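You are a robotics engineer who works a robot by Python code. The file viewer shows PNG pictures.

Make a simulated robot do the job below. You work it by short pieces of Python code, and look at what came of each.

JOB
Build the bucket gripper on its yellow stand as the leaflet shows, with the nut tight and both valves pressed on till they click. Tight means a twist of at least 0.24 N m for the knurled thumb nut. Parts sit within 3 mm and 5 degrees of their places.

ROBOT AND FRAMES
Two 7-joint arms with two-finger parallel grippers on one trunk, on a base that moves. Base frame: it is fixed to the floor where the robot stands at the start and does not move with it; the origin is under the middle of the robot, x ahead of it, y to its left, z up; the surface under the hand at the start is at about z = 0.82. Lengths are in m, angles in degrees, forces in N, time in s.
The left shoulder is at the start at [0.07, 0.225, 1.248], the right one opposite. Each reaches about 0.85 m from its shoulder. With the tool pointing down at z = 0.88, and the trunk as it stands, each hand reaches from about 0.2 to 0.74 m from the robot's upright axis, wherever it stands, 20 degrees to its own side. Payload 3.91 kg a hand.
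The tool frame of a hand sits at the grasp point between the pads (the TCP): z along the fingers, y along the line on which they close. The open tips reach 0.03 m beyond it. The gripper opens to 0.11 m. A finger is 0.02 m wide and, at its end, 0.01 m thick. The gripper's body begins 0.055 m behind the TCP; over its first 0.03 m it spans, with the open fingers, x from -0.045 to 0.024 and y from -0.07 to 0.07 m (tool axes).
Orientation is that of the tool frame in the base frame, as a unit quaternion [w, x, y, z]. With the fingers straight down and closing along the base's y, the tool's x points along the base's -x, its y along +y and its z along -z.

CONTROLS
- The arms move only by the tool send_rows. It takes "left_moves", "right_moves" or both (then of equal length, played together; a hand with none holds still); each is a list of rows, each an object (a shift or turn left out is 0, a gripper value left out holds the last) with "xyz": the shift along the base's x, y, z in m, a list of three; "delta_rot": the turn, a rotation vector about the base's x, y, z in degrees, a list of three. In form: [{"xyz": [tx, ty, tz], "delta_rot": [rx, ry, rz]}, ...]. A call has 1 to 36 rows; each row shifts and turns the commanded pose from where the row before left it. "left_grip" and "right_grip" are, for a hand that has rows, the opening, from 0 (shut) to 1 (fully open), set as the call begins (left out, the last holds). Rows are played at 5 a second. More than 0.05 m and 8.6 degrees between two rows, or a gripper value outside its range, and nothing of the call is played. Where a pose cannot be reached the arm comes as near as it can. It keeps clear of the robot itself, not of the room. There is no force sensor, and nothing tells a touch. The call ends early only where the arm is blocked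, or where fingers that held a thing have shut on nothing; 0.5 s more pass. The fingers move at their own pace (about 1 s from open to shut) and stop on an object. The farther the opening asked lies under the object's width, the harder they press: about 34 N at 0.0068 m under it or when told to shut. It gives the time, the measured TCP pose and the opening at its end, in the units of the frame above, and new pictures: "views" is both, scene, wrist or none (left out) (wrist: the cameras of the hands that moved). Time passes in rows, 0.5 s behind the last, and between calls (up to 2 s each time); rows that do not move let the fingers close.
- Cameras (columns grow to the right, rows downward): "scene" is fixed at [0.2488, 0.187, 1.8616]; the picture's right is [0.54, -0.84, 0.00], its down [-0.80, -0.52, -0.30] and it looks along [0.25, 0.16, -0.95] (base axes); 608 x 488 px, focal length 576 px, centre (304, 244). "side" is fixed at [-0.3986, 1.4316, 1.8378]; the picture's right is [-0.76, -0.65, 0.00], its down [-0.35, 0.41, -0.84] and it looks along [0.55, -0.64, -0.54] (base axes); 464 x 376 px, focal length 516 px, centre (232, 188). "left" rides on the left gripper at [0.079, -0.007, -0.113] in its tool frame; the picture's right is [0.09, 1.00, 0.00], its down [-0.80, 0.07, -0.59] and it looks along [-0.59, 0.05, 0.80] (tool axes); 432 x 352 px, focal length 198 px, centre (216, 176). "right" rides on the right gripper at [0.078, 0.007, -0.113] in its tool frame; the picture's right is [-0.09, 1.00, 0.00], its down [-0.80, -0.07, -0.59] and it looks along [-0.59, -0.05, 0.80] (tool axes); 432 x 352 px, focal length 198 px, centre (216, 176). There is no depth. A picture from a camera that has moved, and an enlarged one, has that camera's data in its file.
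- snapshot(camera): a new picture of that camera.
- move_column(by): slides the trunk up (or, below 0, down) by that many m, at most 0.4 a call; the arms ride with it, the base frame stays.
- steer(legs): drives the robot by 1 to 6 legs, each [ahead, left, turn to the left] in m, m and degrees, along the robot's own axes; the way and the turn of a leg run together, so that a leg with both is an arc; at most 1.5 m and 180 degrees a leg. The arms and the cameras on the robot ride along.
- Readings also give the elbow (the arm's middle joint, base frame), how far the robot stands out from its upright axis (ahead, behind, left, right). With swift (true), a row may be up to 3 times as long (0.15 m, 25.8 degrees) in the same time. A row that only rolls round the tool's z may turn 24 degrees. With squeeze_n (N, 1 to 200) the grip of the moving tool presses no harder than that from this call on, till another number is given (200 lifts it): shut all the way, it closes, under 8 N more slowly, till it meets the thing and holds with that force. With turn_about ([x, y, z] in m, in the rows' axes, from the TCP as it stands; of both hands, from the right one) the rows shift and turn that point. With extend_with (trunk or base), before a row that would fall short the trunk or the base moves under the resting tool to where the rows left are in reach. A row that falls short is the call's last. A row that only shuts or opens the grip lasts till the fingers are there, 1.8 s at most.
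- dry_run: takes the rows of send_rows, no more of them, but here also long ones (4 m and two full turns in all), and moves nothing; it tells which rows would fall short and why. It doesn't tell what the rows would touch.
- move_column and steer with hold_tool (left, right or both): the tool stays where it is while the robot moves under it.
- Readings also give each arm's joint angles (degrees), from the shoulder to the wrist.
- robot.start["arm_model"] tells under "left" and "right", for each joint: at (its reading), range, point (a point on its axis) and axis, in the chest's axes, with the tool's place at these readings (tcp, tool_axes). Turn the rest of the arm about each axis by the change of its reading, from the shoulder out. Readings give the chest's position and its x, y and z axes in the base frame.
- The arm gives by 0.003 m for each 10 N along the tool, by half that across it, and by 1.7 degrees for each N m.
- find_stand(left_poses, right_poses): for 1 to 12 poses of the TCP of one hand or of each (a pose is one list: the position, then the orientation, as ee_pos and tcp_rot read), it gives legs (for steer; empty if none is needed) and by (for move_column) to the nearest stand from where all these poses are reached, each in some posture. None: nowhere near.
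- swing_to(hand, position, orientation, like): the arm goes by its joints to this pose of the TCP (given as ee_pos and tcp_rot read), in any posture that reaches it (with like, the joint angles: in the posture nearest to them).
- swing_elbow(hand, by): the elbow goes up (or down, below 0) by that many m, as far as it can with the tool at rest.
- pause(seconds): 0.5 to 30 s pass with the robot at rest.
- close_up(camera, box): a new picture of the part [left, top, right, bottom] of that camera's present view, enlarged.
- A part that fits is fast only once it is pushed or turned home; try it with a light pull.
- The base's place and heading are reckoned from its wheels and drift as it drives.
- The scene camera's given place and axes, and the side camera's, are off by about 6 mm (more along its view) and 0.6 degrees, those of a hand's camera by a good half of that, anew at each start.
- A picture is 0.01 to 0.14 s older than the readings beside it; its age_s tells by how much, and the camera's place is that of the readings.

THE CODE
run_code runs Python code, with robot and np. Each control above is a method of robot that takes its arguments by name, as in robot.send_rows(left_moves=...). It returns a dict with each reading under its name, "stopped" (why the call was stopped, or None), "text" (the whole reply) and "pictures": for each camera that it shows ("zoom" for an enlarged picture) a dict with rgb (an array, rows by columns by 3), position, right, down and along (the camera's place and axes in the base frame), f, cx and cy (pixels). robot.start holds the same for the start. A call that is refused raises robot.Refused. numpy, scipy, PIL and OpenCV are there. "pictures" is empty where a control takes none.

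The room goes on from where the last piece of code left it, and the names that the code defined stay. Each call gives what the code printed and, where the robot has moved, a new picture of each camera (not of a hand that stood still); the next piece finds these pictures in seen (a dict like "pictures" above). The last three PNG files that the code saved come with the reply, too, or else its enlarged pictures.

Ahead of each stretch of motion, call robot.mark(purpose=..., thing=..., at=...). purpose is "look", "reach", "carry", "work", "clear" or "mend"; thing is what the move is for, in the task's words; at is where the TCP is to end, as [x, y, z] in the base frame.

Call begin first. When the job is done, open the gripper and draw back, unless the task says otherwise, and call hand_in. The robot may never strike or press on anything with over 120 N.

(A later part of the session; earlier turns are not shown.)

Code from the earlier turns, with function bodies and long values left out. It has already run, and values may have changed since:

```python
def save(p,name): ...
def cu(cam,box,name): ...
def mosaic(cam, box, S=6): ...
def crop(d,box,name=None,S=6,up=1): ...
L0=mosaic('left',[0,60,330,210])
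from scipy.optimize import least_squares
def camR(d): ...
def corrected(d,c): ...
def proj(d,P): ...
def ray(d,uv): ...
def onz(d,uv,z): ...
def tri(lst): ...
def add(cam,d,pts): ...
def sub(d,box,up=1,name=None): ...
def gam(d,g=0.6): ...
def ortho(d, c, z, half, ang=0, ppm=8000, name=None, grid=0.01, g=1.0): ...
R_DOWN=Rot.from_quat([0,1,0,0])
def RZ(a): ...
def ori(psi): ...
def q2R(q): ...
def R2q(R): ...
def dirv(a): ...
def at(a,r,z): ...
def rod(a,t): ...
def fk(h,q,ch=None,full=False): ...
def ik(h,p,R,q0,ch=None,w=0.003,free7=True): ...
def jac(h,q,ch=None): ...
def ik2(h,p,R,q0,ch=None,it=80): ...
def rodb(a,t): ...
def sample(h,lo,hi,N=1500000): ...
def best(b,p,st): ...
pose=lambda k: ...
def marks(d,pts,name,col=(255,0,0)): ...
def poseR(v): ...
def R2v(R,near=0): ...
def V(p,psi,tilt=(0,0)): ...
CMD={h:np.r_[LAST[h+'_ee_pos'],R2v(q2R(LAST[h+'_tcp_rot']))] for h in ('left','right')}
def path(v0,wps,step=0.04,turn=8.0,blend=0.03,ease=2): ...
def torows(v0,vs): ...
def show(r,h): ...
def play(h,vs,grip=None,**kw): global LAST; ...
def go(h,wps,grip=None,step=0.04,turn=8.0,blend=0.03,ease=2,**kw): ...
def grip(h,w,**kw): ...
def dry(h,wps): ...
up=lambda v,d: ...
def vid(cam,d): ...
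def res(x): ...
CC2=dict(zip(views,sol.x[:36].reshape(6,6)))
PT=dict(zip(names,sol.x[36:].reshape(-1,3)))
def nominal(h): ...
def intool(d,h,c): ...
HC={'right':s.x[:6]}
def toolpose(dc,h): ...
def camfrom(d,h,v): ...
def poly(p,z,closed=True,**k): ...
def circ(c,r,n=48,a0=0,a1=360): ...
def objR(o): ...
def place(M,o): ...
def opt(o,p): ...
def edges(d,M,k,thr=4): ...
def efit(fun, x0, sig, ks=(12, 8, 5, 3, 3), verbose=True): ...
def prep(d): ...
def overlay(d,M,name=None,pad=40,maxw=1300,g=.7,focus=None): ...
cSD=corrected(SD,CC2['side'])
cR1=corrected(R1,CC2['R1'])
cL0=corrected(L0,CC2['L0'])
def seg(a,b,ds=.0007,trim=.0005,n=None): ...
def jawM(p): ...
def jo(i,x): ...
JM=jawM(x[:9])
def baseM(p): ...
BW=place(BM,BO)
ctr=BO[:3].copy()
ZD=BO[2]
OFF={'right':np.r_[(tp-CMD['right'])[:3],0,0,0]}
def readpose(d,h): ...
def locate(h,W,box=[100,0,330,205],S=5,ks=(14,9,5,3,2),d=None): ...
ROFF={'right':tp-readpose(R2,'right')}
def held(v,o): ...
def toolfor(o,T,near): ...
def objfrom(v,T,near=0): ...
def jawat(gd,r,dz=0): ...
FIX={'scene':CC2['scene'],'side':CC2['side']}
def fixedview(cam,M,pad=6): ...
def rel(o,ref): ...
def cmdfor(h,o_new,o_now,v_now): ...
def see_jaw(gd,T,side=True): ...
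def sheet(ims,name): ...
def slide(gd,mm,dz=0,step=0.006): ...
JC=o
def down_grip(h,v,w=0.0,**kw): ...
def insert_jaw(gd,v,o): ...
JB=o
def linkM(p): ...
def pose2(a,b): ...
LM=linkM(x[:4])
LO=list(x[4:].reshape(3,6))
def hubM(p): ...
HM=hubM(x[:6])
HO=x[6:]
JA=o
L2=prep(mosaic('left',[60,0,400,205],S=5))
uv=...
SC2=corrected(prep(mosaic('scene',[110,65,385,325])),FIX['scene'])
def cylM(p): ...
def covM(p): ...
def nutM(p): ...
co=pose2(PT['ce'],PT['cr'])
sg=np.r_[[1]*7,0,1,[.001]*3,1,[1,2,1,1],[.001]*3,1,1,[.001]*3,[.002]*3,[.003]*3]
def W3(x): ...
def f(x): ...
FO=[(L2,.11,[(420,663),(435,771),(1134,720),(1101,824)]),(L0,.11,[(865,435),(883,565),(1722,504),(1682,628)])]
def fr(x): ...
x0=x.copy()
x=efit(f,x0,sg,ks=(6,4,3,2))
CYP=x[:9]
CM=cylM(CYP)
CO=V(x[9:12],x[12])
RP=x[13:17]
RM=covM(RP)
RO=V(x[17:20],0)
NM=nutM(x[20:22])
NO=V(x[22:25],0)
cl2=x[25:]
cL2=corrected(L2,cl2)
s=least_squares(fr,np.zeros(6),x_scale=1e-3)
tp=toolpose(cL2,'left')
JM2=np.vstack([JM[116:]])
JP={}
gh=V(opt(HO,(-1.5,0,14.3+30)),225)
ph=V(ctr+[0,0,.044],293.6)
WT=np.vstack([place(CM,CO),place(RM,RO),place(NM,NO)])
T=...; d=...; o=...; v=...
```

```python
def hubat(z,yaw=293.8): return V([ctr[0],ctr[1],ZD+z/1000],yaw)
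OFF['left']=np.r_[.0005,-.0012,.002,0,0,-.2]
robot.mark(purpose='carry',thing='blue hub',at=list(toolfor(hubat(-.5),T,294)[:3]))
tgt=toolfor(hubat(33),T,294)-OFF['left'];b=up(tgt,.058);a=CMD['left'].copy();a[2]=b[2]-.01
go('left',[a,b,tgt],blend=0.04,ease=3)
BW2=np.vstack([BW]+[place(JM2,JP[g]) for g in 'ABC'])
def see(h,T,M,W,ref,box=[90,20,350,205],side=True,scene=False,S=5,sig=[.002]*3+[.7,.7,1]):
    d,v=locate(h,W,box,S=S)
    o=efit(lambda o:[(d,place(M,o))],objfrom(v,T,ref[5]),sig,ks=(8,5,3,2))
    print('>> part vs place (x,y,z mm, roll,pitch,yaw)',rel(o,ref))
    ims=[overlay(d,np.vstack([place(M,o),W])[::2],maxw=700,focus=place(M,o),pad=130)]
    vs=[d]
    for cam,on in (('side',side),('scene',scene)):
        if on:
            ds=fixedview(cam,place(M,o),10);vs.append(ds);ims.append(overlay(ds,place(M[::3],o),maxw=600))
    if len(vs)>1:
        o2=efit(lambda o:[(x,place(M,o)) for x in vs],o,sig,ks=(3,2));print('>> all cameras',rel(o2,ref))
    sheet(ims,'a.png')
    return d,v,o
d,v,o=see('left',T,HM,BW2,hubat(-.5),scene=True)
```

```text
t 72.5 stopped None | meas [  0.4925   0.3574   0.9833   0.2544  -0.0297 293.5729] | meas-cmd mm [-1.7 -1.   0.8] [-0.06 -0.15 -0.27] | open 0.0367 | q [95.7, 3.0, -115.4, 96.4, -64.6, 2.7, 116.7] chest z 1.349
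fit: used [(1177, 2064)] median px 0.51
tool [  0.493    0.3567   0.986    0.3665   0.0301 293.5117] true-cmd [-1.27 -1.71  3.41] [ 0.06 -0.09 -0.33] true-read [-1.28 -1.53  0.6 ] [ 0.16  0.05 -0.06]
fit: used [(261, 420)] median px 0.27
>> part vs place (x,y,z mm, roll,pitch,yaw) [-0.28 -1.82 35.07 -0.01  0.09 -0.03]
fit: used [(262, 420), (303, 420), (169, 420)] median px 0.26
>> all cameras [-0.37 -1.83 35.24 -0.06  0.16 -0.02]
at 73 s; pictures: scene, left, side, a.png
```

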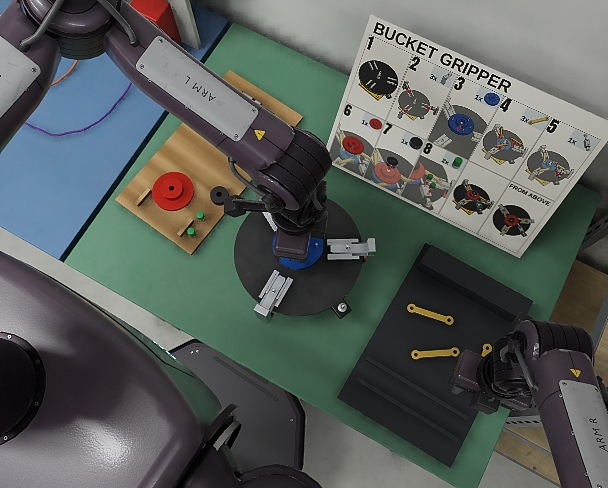

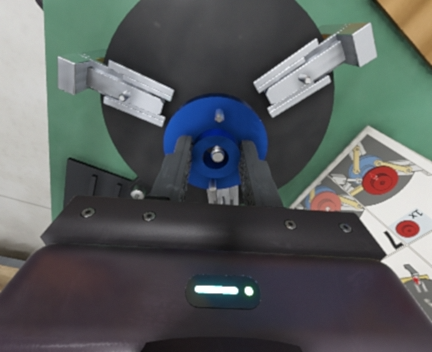

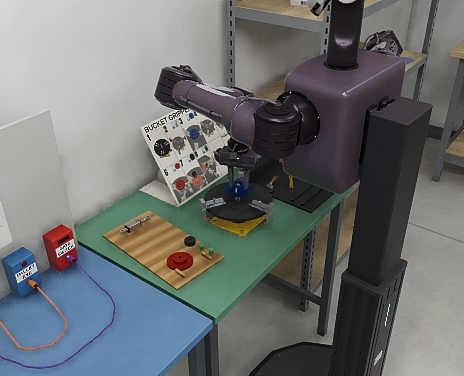

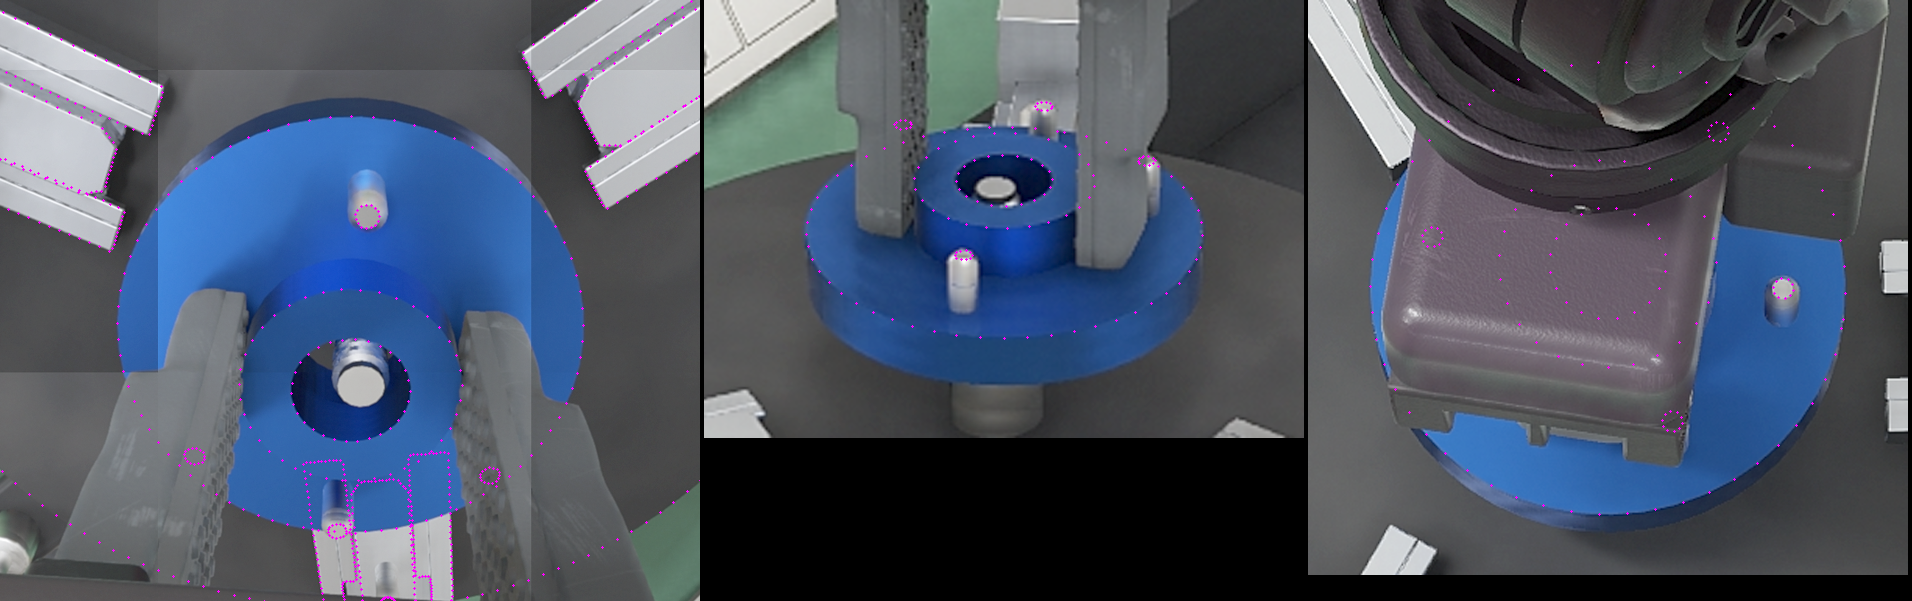

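```python
T=held(v,o)
def upd(h,v,k=.75): OFF[h]=(1-k)*OFF[h]+k*(v-CMD[h])
def C(h,o,T): return toolfor(o,T,CMD[h][5])-OFF[h]
upd('left',v,.8)
go('left',[C('left',hubat(30),T),C('left',hubat(18),T)],step=.006,blend=.003,ease=1)
d,v,o=see('left',T,HM,BW2,hubat(-.5));e=rel(o,hubat(-.5))
if e[2]<21:
    T=held(v,o);upd('left',v,.3)
    go('left',[C('left',hubat(-.7),T)],step=.008,ease=1)
    d,v,o=see('left',T,HM,BW2,hubat(-.5),scene=True)
```

```text
t 74.2 stopped None | meas [  0.4953   0.3578   0.9663   0.0958  -0.0627 293.5729] | meas-cmd mm [-0.3 -1.   0. ] [-0.15 -0.11 -0.27] | open 0.0367 | q [93.8, 2.6, -116.7, 94.7, -63.3, 1.5, 115.5] chest z 1.349
fit: used [(1027, 2064)] median px 0.49
tool [  0.4948   0.3576   0.9697   0.3507   0.0985 293.5249] true-cmd [-0.77 -1.23  3.49] [ 0.11  0.05 -0.32] true-read [ 0.   -0.38  1.89] [ 0.2  -0.01 -0.17]
fit: used [(259, 420)] median px 0.26
>> part vs place (x,y,z mm, roll,pitch,yaw) [-0.45  0.23 18.86 -0.12  0.34  0.1 ]
fit: used [(261, 420), (298, 420)] median px 0.26
>> all cameras [-0.43  0.24 18.82 -0.11  0.32  0.11]
t 75.3 stopped None | meas [  0.495    0.3585   0.9482   0.0958  -0.0627 293.5729] | meas-cmd mm [-0.5 -0.3  0.8] [ 0.07  0.04 -0.16] | open 0.0367 | q [91.6, 2.0, -118.1, 92.8, -61.9, 0.0, 114.4] chest z 1.349
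fit: used [(853, 2064)] median px 0.5
tool [  0.4947   0.3576   0.9509   0.2905   0.0247 293.5365] true-cmd [-0.84 -1.17  3.52] [ 0.27  0.13 -0.2 ] true-read [ 0.92 -0.71  1.32] [ 0.25 -0.   -0.12]
fit: used [(246, 420)] median px 0.23
>> part vs place (x,y,z mm, roll,pitch,yaw) [-0.39  0.13  0.21  0.05 -0.06  0.17]
fit: used [(243, 420), (307, 420), (172, 420)] median px 0.29
>> all cameras [-0.49  0.13  0.34 -0.   -0.03  0.17]
at 75 s; pictures: scene, left, side, a.png
```

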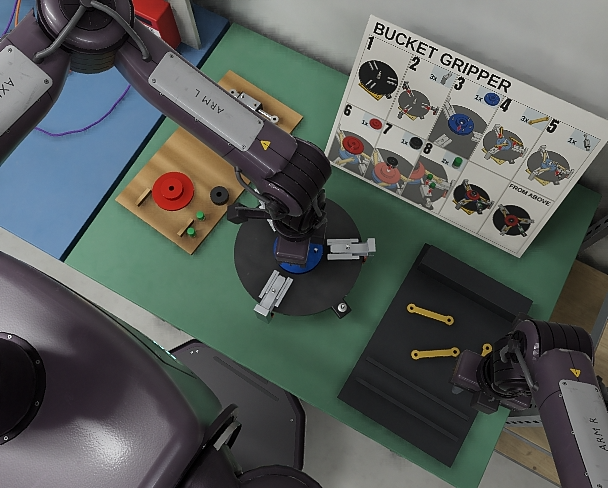

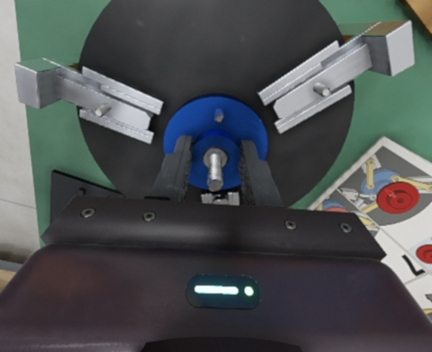

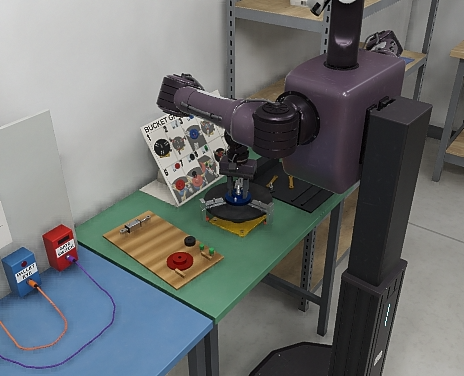

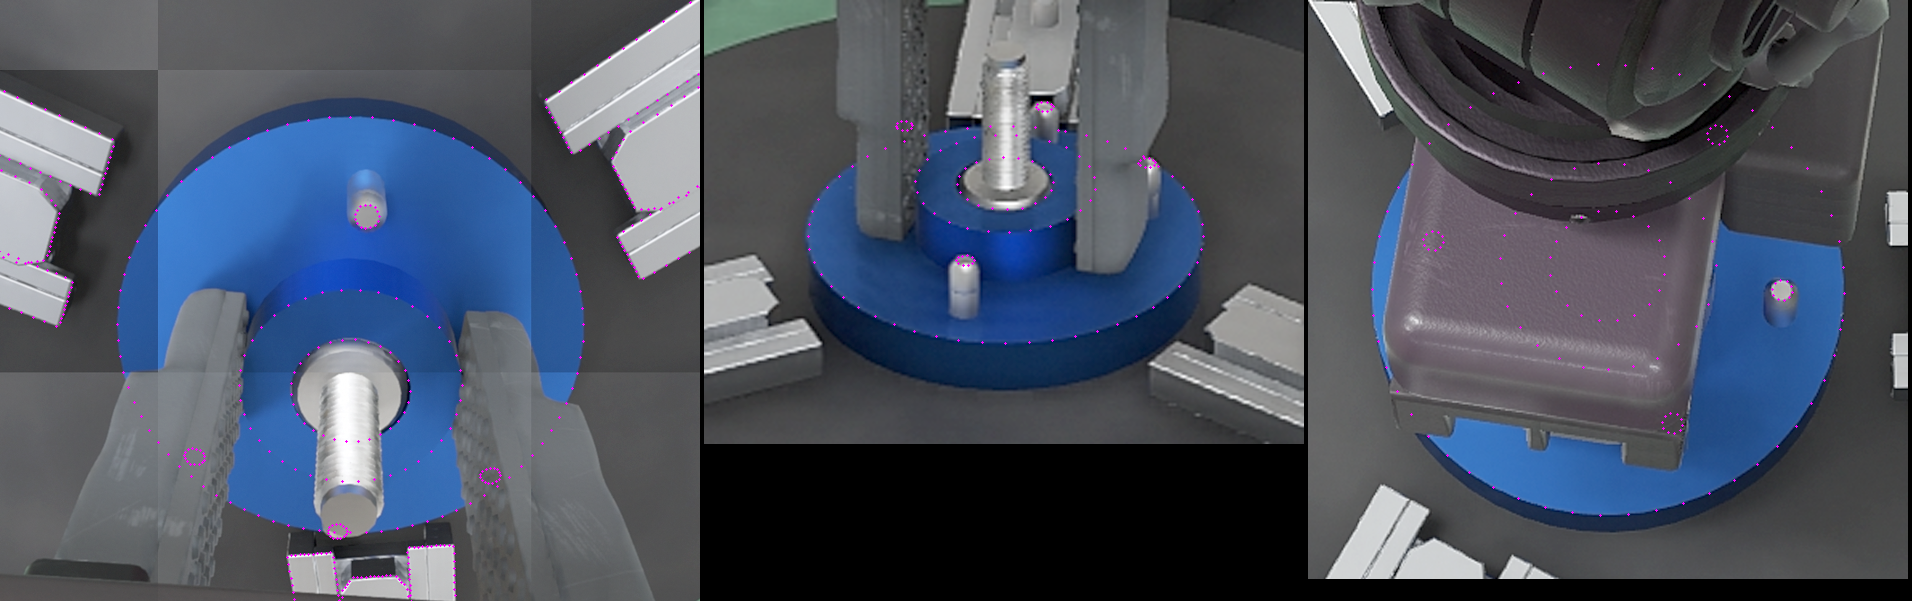

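```python
robot.mark(purpose='clear',thing='blue hub',at=list(CMD['left'][:3]+[0,0,.07]))
grip('left',0.048)
d,v,o=see('left',T,HM,BW2,hubat(-.5),side=False);HP=o
OFFC=OFF['left'].copy()
OFF['left']=np.r_[.0005,-.0012,.002,0,0,-.2]
gc=V(opt(CO,(42.3,0,21)),CO[5]+360)
robot.mark(purpose='reach',thing='cylinder',at=list(gc[:3]))
hv=up(gc-OFF['left'],.045);a=up(CMD['left'],.085);b=hv.copy();b[2]=1.0
dry('left',[a,b,hv,gc,up(gc,.14),V([.473,.275,1.0],56.3),V([.473,.275,.945],56.3)])
go('left',[a,b,hv],blend=0.035)
d,v=locate('left',place(CM,CO),[140,0,300,190]);print(rel(v,gc))
SC3=fixedview('scene',BW2,8);SD3=fixedview('side',BW2,8)
HP=efit(lambda o:[(x,place(HM,o)) for x in (SC3,SD3)],HP,[.001]*3+[.3,.3,1],ks=(4,3,2));print(rel(HP,hubat(-.5)))
for gd in 'ABC':
    JP[gd]=efit(lambda o:[(SC3,place(JM2,o))],JP[gd],[.001,.001,0,0,0,1],ks=(3,2));print(gd,rel(JP[gd],jawat(gd,0)))
HA={'A':-60,'B':60,'C':180,'cyl':0}
def hpin(k): return opt(HP,np.r_[30.97*dirv(HA[k])[:2],25])
def jpin(k): return opt(JP[k],(0,0,25))
for k in 'ABC': print(k,np.linalg.norm(hpin(k)-jpin(k)),hpin(k),jpin(k))
print(np.linalg.norm(hpin('cyl')-PT['anch']))
overlay(SC3,np.vstack([BW2,place(HM,HP)])[::3],'a.png',maxw=900)
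```

```text
t 76.3 stopped None | meas [  0.4958   0.3601   0.9485   0.2544  -0.0297 293.5729] | meas-cmd mm [0.3 1.3 1.1] [ 0.23  0.08 -0.16] | open 0.0479 | q [91.5, 2.0, -118.2, 92.5, -61.9, 0.1, 114.2] chest z 1.349
fit: used [(851, 2064)] median px 0.47
tool [  0.4954   0.3587   0.9505   0.3447   0.0876 293.5485] true-cmd [-0.16 -0.13  3.08] [ 0.32  0.2  -0.18] true-read [-0.69 -0.3   1.97] [ 0.28  0.11 -0.1 ]
fit: used [(283, 420)] median px 0.25
>> part vs place (x,y,z mm, roll,pitch,yaw) [-0.39  0.15  0.15  0.04 -0.08  0.21]
9 every row is in reach
t 80.5 stopped None | meas [  0.7207   0.6182   0.9085   0.0867   0.2413 267.3243] | meas-cmd mm [ 0.2 -0.8 -0. ] [0.09 0.24 0.11] | open 0.0479 | q [83.7, 15.8, -125.1, 44.1, -58.3, 20.8, 33.8] chest z 1.3474
fit: used [(255, 260)] median px 0.24
tool [  0.7207   0.6179   0.911   -0.0824   0.3206 267.229 ] true-cmd [ 0.23 -1.05  2.51] [-0.08  0.32  0.01] true-read [-0.06 -0.96  0.28] [-0.05  0.01 -0.15]
[-0.13 -0.28 45.51 -0.32 -0.1   0.21]
fit: used [(373, 420), (367, 420)] median px 0.25
[-0.54  0.17  0.24  0.04 -0.15  0.12]
fit: used [(275, 276)] median px 0.25
A [-84.66   0.01  -0.6    0.     0.    -0.07]
fit: used [(273, 276)] median px 0.26
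B [-84.85  -0.3   -0.6    0.     0.     0.16]
fit: used [(262, 276)] median px 0.25
C [-84.31  -0.28  -0.6    0.     0.    -0.2 ]
A 0.06886314237111767 [0.4771 0.331  0.9319] [0.4109 0.3502 0.9316]
B 0.06983871231664524 [0.5261 0.3528 0.932 ] [0.5426 0.2849 0.9316]
C 0.06836823644649045 [0.4827 0.3844 0.9318] [0.5327 0.4311 0.9316]
0.10575648582503483
at 81 s; pictures: scene, left, side, a.png
```

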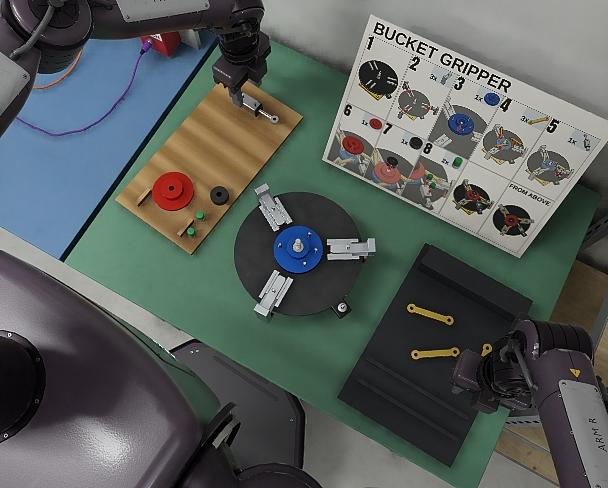

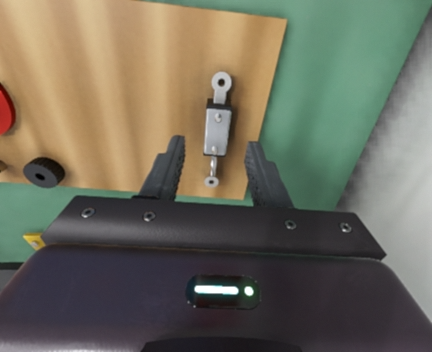

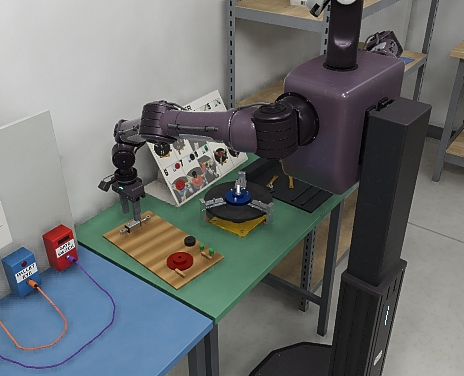

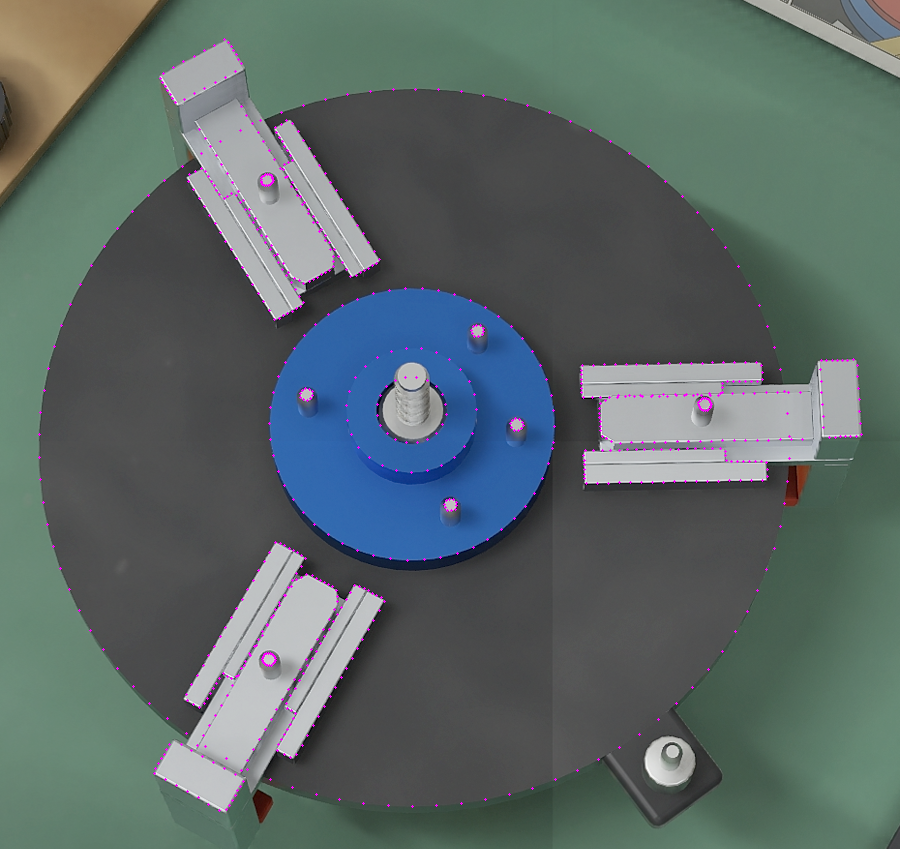

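```python
LW=[place(LM,o) for o in LO]
d,v=locate('right',np.vstack(LW),[0,0,300,150],S=5);upd('right',v,.6)
TL=(np.array([0,0,.0233]),R_DOWN.inv())
g=toolfor(LO[2],TL,-171)
robot.mark(purpose='reach',thing='first link',at=list(g[:3]))
go('right',[g-OFF['right']],grip=0.026,step=.015,ease=1)
d,v=locate('right',np.vstack(LW),[0,0,300,205],S=4);e=rel(v,g);print(e)
if abs(e[2])<1.1 and abs(e[1])<2.5:
    grip('right',0.0)
    d,v=locate('right',np.vstack(LW),[0,0,300,205],S=4)
    o=efit(lambda o:[(d,place(LM,o))],LO[2],[.002]*3+[1,1,1],ks=(8,5,3,2));print(rel(o,LO[2]));T=held(v,o);print(T[0])
    overlay(d,place(LM,o)[::2],'a.png',maxw=700,pad=100)
```

```text
fit: used [(265, 780)] median px 0.33
tool [   0.453    -0.0109    0.9025   -1.0468    7.0648 -171.1973] true-cmd [ 2.52 -1.2   5.07] [0.09 0.15 0.16] true-read [ 0.87 -1.29  2.53] [-0.04 -0.02  0.11]
t 82.2 stopped None | meas [   0.4454   -0.0079    0.8637   -0.8846    7.0636 -171.2642] | meas-cmd mm [1.2 1.8 1.5] [0.18 0.07 0.1 ] | open 0.0256 | q [79.3, 70.1, -121.3, 96.9, -55.8, -6.3, -73.4] chest z 1.3472
fit: used [(272, 780)] median px 0.27
tool [   0.4455   -0.0087    0.8677   -1.0766    7.1195 -171.2116] true-cmd [1.24 0.97 5.47] [-0.01  0.12  0.15] true-read [ 0.98 -0.86  4.66] [-0.12  0.02  0.02]
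[-0.21 -1.8   0.63 -0.02 -7.2  -0.01]
t 83.0 stopped None | meas [   0.445    -0.0084    0.8636   -1.0076    7.1689 -171.2642] | meas-cmd mm [0.8 1.3 1.4] [0.06 0.17 0.1 ] | open 0.0 | q [79.3, 70.1, -121.3, 96.8, -55.8, -6.2, -73.5] chest z 1.3472
fit: used [(263, 780)] median px 0.26
tool [   0.4451   -0.0092    0.8676   -1.043     7.1988 -171.1876] true-cmd [0.92 0.45 5.43] [0.02 0.2  0.17] true-read [ 0.5  -0.01  3.49] [-0.04 -0.04 -0.  ]
fit: used [(12, 260)] median px 1.18
[-0.83 -1.01 -0.09 -0.15 -7.3  -0.77]
[0.0011 0.0003 0.0238]
at 83 s; pictures: scene, right, side, a.png
```

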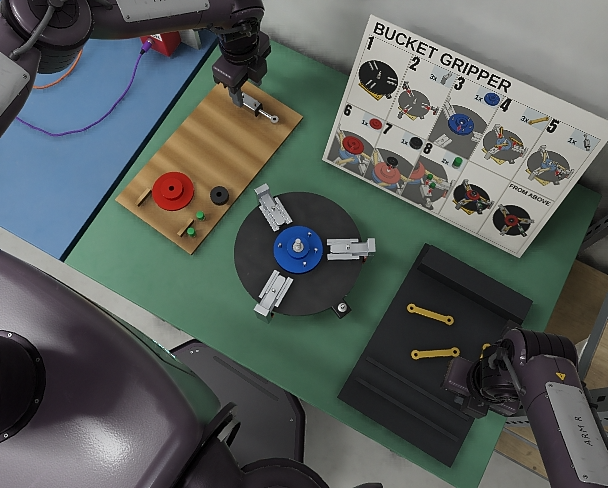

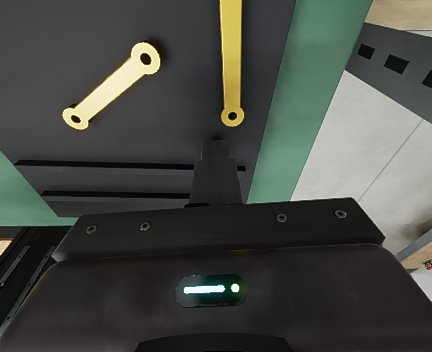

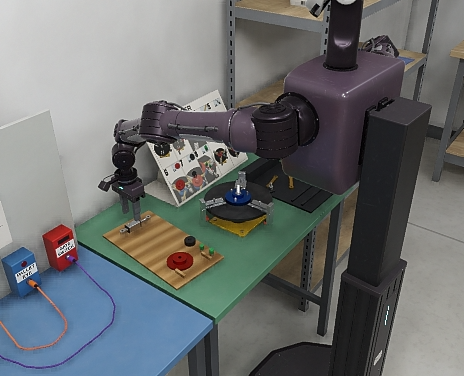

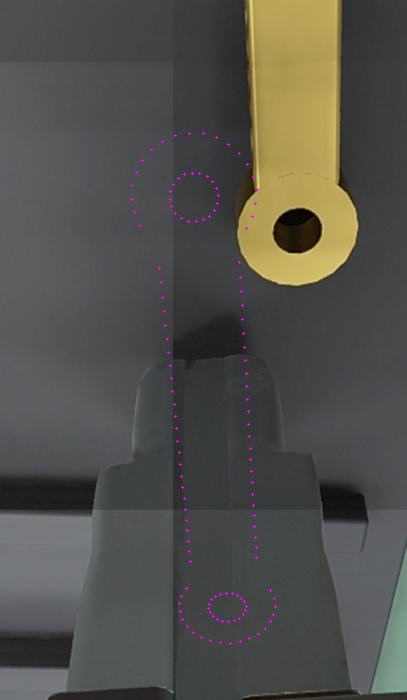

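```python
d,v=locate('right',LW[1],[0,0,300,205],S=5)
b=camfrom(seen['right'],'right',v)
p1=onz(b,(232.5,116.3),.8387);p2=onz(b,(231,5),.8387);u=(p2-p1)/np.linalg.norm(p2-p1)
o=pose2(p1+u*.0692,p1)
dc=fixedview('scene',np.vstack(LW+[place(LM,o)]),25)
o=efit(lambda o:[(d,place(LM,o)),(dc,place(LM,o))],o,[.002,.002,.0005,0,0,2],ks=(10,6,3,2));print(o,o-LO[2]);LO[2]=o
for i in (0,1):
    o=efit(lambda o:[(dc,place(LM,o))],LO[i],[.002,.002,0,0,0,2],ks=(6,3,2));print(rel(o,LO[i]))
LW=[place(LM,o) for o in LO]
sheet([overlay(d,np.vstack(LW)[::2],maxw=800,pad=100),overlay(dc,np.vstack(LW)[::2],maxw=800,pad=140)],'a.png')
```

```text
fit: used [(259, 260)] median px 0.47
tool [   0.4451   -0.0092    0.8676   -1.0022    7.2276 -171.1865] true-cmd [0.92 0.44 5.35] [0.06 0.23 0.17] true-read [ 0.5  -0.02  3.4 ] [ 0.   -0.01 -0.  ]
fit: used [(180, 260), (95, 260)] median px 0.5
[   0.5071   -0.0143    0.8382   -0.        0.     -172.0485] [ 0.0645 -0.0034 -0.0057  0.9333 -7.21   -0.8438]
fit: used [(260, 260)] median px 0.25
[ 0.03  0.23  0.    0.    0.   -0.05]
fit: used [(260, 260)] median px 0.25
[ 0.13  0.24  0.    0.    0.   -0.07]
at 83 s; pictures: a.png
```

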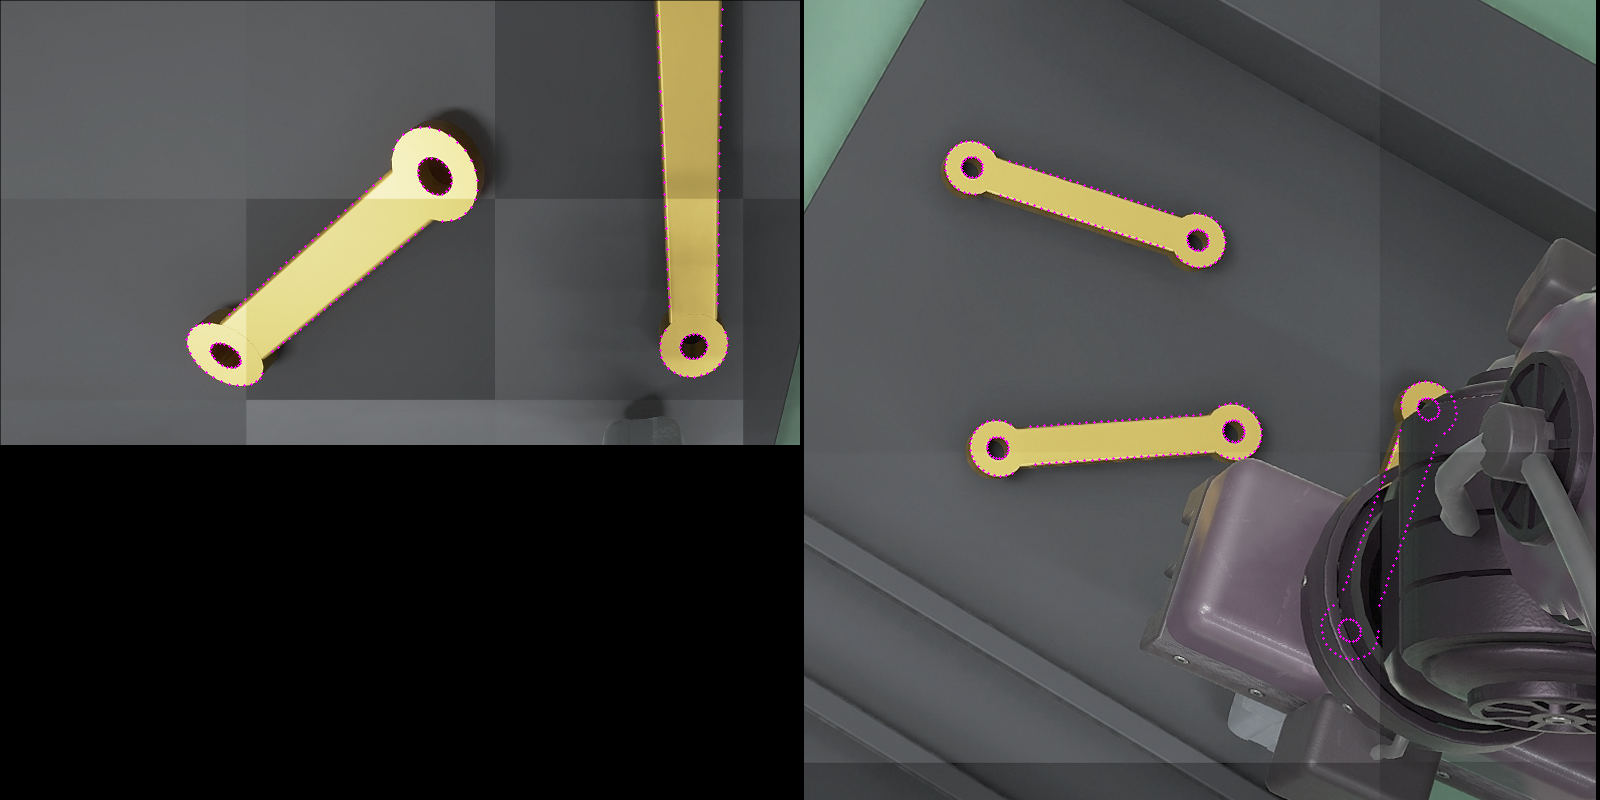

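```python
LO[2][2]=.8387
g=toolfor(LO[2],TL,-171);OFF['right']=np.r_[.0006,0,.005,.1,.25,.15]
robot.mark(purpose='mend',thing='first link',at=list(g[:3]))
hv=up(g-OFF['right'],.018);a=up(CMD['right'],.02);a[0]+=.008;a[3:5]*=.8
go('right',[a,hv],grip=0.026,step=.02,blend=.015,ease=1)
def find(h,M,o0,W,box=[0,0,432,205],S=4,sig=[.003,.003,.0002,0,0,3]):
    # where the part lies, seen from the hand; W = other known things
    d,v=locate(h,np.vstack([W,place(M,o0)]) if W is not None else place(M,o0),box,S=S)
    o=efit(lambda o:[(d,place(M,o))],o0,sig,ks=(10,6,3,2));n=edges(d,place(M,o),2)[2].mean()
    print('>> part moved by',rel(o,o0),'edges seen',round(n,2))
    overlay(d,place(M,o)[::2],'a.png',maxw=600,pad=120)
    return d,v,o,n
d,v,o,n=find('right',LM,LO[2],np.vstack(LW[:2]))
```

```text
t 84.5 stopped None | meas [   0.5058   -0.0141    0.8759   -0.1143   -0.008  -171.9757] | meas-cmd mm [-0.7  0.2  0.9] [-0.01  0.24  0.22] | open 0.026 | q [80.0, 68.3, -117.9, 91.9, -52.9, -4.9, -75.3] chest z 1.3472
fit: used [(776, 780)] median px 0.27
tool [   0.5061   -0.0144    0.8802    0.0256    0.0682 -172.0148] true-cmd [-0.36 -0.12  5.17] [0.13 0.32 0.18] true-read [-0.56 -0.53  4.43] [-0.07 -0.18  0.  ]
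fit: used [(260, 260)] median px 0.25
>> part moved by [-0.05 -0.02 -0.01  0.    0.    0.02] edges seen 1.0
at 84 s; pictures: scene, right, side, a.png
```

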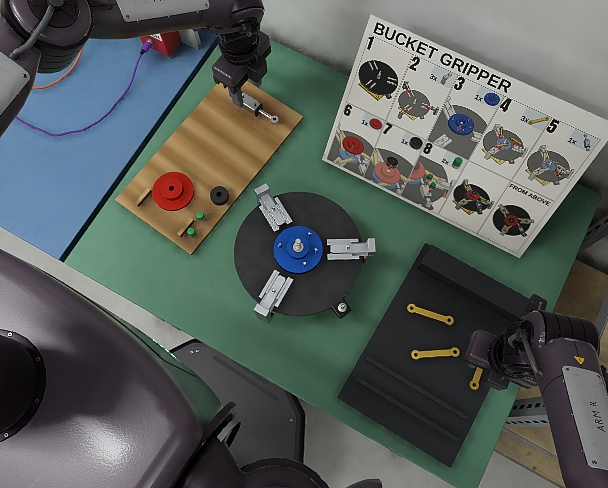

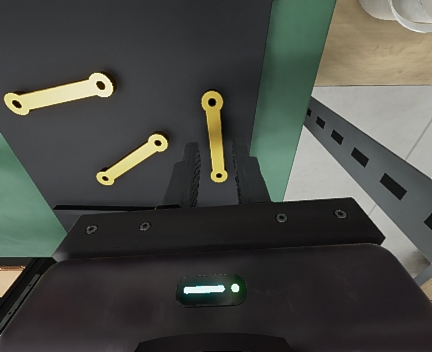

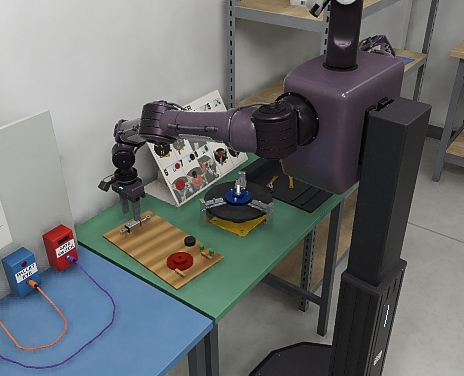

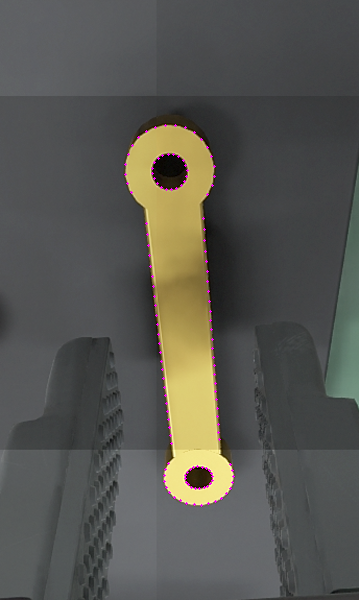

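```python
def pick_link(i,v,o,others,shift=0):
    upd('right',v,.5);Tg=(np.array([shift,0,.0234]),TL[1])
    g=toolfor(o,Tg,CMD['right'][5])
    go('right',[g-OFF['right']],step=.01,ease=1);grip('right',0.0)
    d,v=locate('right',np.vstack([LW[k] for k in others]+[place(LM,o),BW]),[0,0,432,205],S=4)
    o2=efit(lambda o:[(d,place(LM,o))],o,[.002]*3+[.3,.3,1],ks=(10,6,3,2));print(rel(o2,o));T=held(v,o2);print('in tool',T[0])
    overlay(d,place(LM,o2)[::2],'a.png',maxw=600,pad=100)
    return T
T=pick_link(2,v,o,(0,1))
```

```text
t 85.4 stopped None | meas [   0.5075   -0.0133    0.8573   -0.1223    0.1062 -171.9757] | meas-cmd mm [0.5 0.9 0.3] [-0.01  0.39  0.22] | open 0.026 | q [77.4, 66.0, -118.2, 89.2, -50.2, -4.6, -75.5] chest z 1.3472
t 86.1 stopped None | meas [   0.5078   -0.014     0.8579    0.3594   -0.2043 -171.8533] | meas-cmd mm [0.8 0.2 0.9] [0.47 0.08 0.34] | open 0.0102 | q [77.3, 66.5, -118.2, 89.4, -49.6, -4.6, -75.9] chest z 1.3472
fit: used [(681, 2016)] median px 0.45
tool [   0.507    -0.0145    0.8618    0.3212   -0.256  -171.9528] true-cmd [-0.02 -0.27  4.75] [0.43 0.03 0.24] true-read [-0.13 -0.16  3.94] [ 0.06 -0.13  0.01]
fit: used [(225, 260)] median px 0.37
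[-0.05 -0.03 -0.02  0.   -0.01  0.02]
in tool [ 0.0001 -0.0001  0.0231]
at 86 s; pictures: scene, right, side, a.png
```

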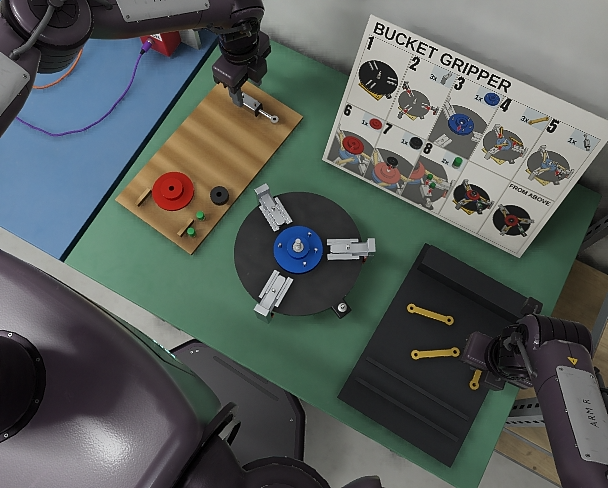

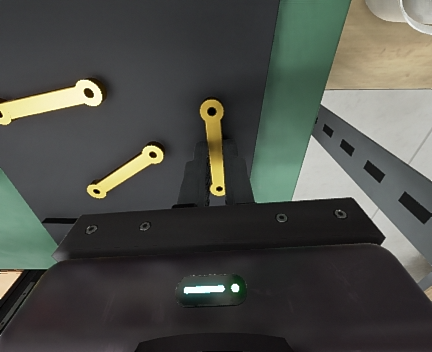

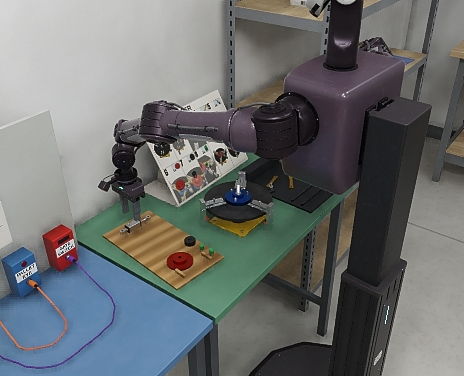

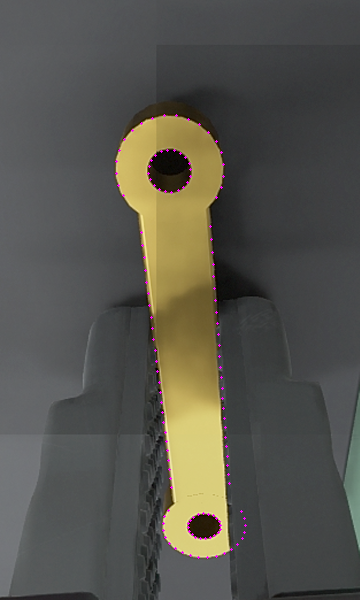

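```python
def linkat(k,z,flip=False):
    a,b=hpin(k),jpin(k);o=pose2(b,a) if flip else pose2(a,b);o[3:5]=0;o[2]=.9318+.008+z/1000;return o
PLACED={}
def world(): return np.vstack([BW,place(HM,HP)]+[place(JM2,JP[g]) for g in 'ABC']+[place(M,o) for M,o in PLACED.values()])
def refit(ds,keys):
    global HP
    h0=HP;HP=efit(lambda o:[(x,place(HM,o)) for x in ds],HP,[.001,.001,0,0,0,1],ks=(6,3,2));print('hub moved',rel(HP,h0),'yaw',HP[5])
    for gd in keys:
        JP[gd]=efit(lambda o:[(x,place(JM2,o)) for x in ds],JP[gd],[.001,.001,0,0,0,.5],ks=(6,3,2));print(gd,rel(JP[gd],jawat(gd,0)),'pins apart',np.linalg.norm(hpin(gd)-jpin(gd)))
def carry_link(k,T,psi,flip,name):
    robot.mark(purpose='carry',thing=name,at=list(toolfor(linkat(k,-12.7,flip),T,psi)[:3]))
    tgt=toolfor(linkat(k,5.5,flip),T,psi)-OFF['right'];a=CMD['right'].copy();a[2]=1.0;b=tgt.copy();b[2]=1.02 if k=='C' else 1.005
    if k=='C': a[2]=1.03
    go('right',[a,b,tgt],blend=0.04,ease=3)
    d,v,o=see('right',T,LM,world(),linkat(k,0,flip),box=[90,0,350,205],sig=[.002]*3+[.3,.3,1])
    refit([d,fixedview('side',BW2,4)],k);print('>> link vs pins',rel(o,linkat(k,0,flip)))
    return d,v,o
OFF['right']=np.r_[-.0008,.0004,.0046,.2,.2,.2]
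d,v,o=carry_link('A',T,-196,False,'first link')
```

```text
t 90.3 stopped None | meas [   0.4452    0.3407    0.9649    0.065    -0.3565 -196.2116] | meas-cmd mm [0.7 0.7 1.1] [0.08 0.21 0.07] | open 0.0101 | q [91.5, 21.2, -115.1, 115.4, -66.9, -9.6, 18.0] chest z 1.3455
fit: used [(800, 2484)] median px 0.47
tool [   0.4447    0.3402    0.9683   -0.0241   -0.3962 -196.2069] true-cmd [0.18 0.2  4.51] [-0.01  0.17  0.07] true-read [-0.72 -0.1   2.82] [-0.22 -0.22  0.04]
fit: used [(212, 260)] median px 0.55
>> part vs place (x,y,z mm, roll,pitch,yaw) [-1.02 -0.01  5.47  0.2   0.15 -0.13]
fit: used [(214, 260), (174, 260)] median px 0.48
>> all cameras [-1.07 -0.03  5.52  0.21  0.17 -0.15]
fit: used [(338, 420), (341, 420)] median px 0.26
hub moved [ 0.    0.    0.    0.04 -0.15  0.05] yaw 293.9699088266547
fit: used [(24, 276), (244, 276)] median px 0.52
A [-83.94  -0.24  -0.6    0.     0.    -0.1 ] pins apart 0.06813113444124323
>> link vs pins [-0.62 -0.01  5.47  0.2   0.15 -0.11]
at 90 s; pictures: scene, right, side, a.png
```

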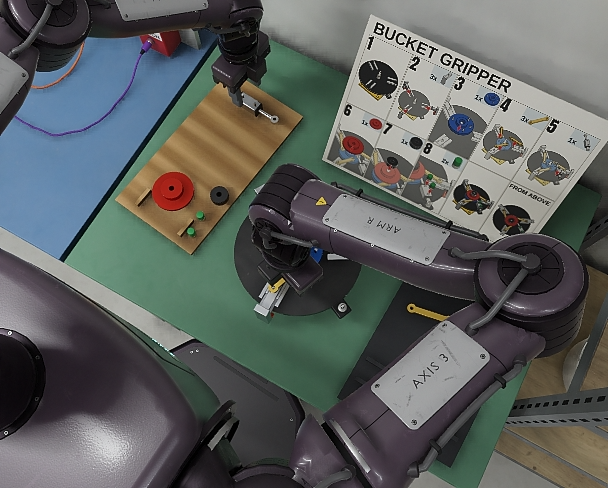

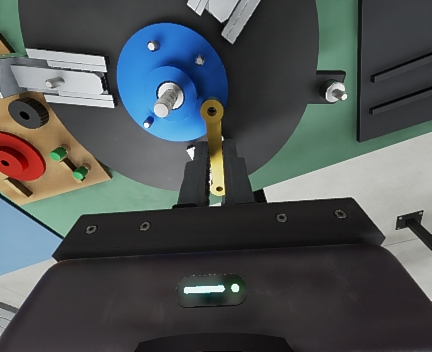

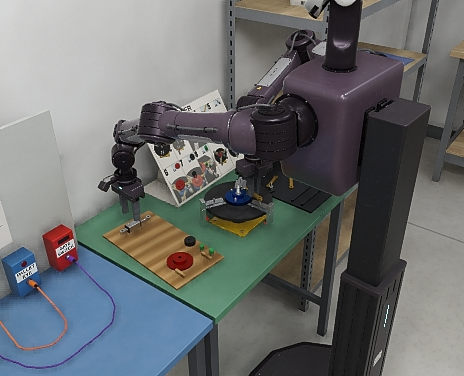

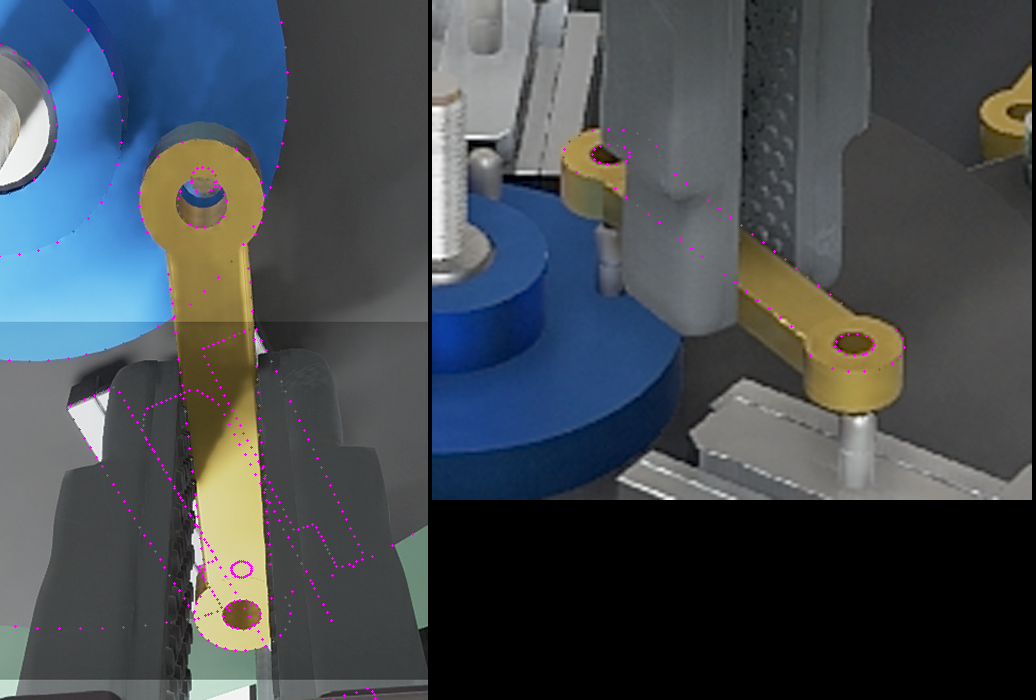

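```python
dc=fixedview('scene',BW2,4)
JP['A']=efit(lambda o:[(dc,place(JM2,o))],jawat('A',84.66,-.6),[.001,.001,0,0,0,.5],ks=(4,3,2));print(rel(JP['A'],jawat('A',0)))
def seat_link(k,v,o,flip):
    T=held(v,o);upd('right',v,.7)
    go('right',[C('right',linkat(k,2.5,flip),T),C('right',linkat(k,-3.5,flip),T)],step=.004,blend=.002,ease=1)
    d,v,o=see('right',T,LM,world(),linkat(k,0,flip),box=[90,0,350,205],sig=[.002]*3+[1,1,1]);e=rel(o,linkat(k,0,flip))
    if e[2]<-2.0 and abs(e[4])<1.2:
        upd('right',v,.3)
        go('right',[C('right',linkat(k,-12.5,flip),T)],step=.005,ease=1)
        d,v,o=see('right',T,LM,world(),linkat(k,0,flip),box=[90,0,350,205],sig=[.002]*3+[1,1,1])
    return d,v,o
d,v,o=seat_link('A',v,o,False)
```

```text
fit: used [(179, 276)] median px 0.36
[-84.62  -0.03  -0.6    0.     0.    -0.21]
t 91.4 stopped None | meas [   0.4434    0.3411    0.9558    0.0814   -0.243  -196.0981] | meas-cmd mm [-0.5  1.   1. ] [-0.08  0.24  0.08] | open 0.0101 | q [90.5, 20.9, -115.9, 114.6, -66.1, -10.6, 17.3] chest z 1.3455
fit: used [(748, 2484)] median px 0.36
tool [   0.4439    0.3402    0.9597   -0.0289   -0.5243 -196.2019] true-cmd [-0.03  0.04  4.87] [-0.19 -0.04 -0.02] true-read [-1.32 -0.69  2.35] [-0.21 -0.3   0.01]
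fit: used [(216, 260)] median px 0.46
>> part vs place (x,y,z mm, roll,pitch,yaw) [-0.41  0.24 -2.82  0.16  0.63 -0.12]
fit: used [(218, 260), (165, 260)] median px 0.45
>> all cameras [-0.36  0.23 -2.98  0.2   0.38 -0.08]
t 92.3 stopped None | meas [   0.4439    0.3416    0.9473   -0.0323   -0.2269 -196.2116] | meas-cmd mm [0.  1.4 1.6] [-0.27  0.2  -0.07] | open 0.0101 | q [89.4, 20.5, -116.5, 113.4, -65.3, -11.4, 16.5] chest z 1.3455
fit: used [(740, 2484)] median px 0.53
tool [   0.4441    0.3404    0.9505   -0.0554   -0.5856 -196.228 ] true-cmd [0.19 0.16 4.79] [-0.29 -0.16 -0.09] true-read [ 0.04 -0.32  2.94] [-0.17 -0.49 -0.05]
fit: used [(192, 260)] median px 0.47
>> part vs place (x,y,z mm, roll,pitch,yaw) [ -0.45  -0.03 -12.47  -0.     0.35  -0.13]
fit: used [(193, 260), (167, 260)] median px 0.44
>> all cameras [ -0.75   0.02 -11.95   0.01   0.47  -0.11]
at 92 s; pictures: scene, right, side, a.png
```

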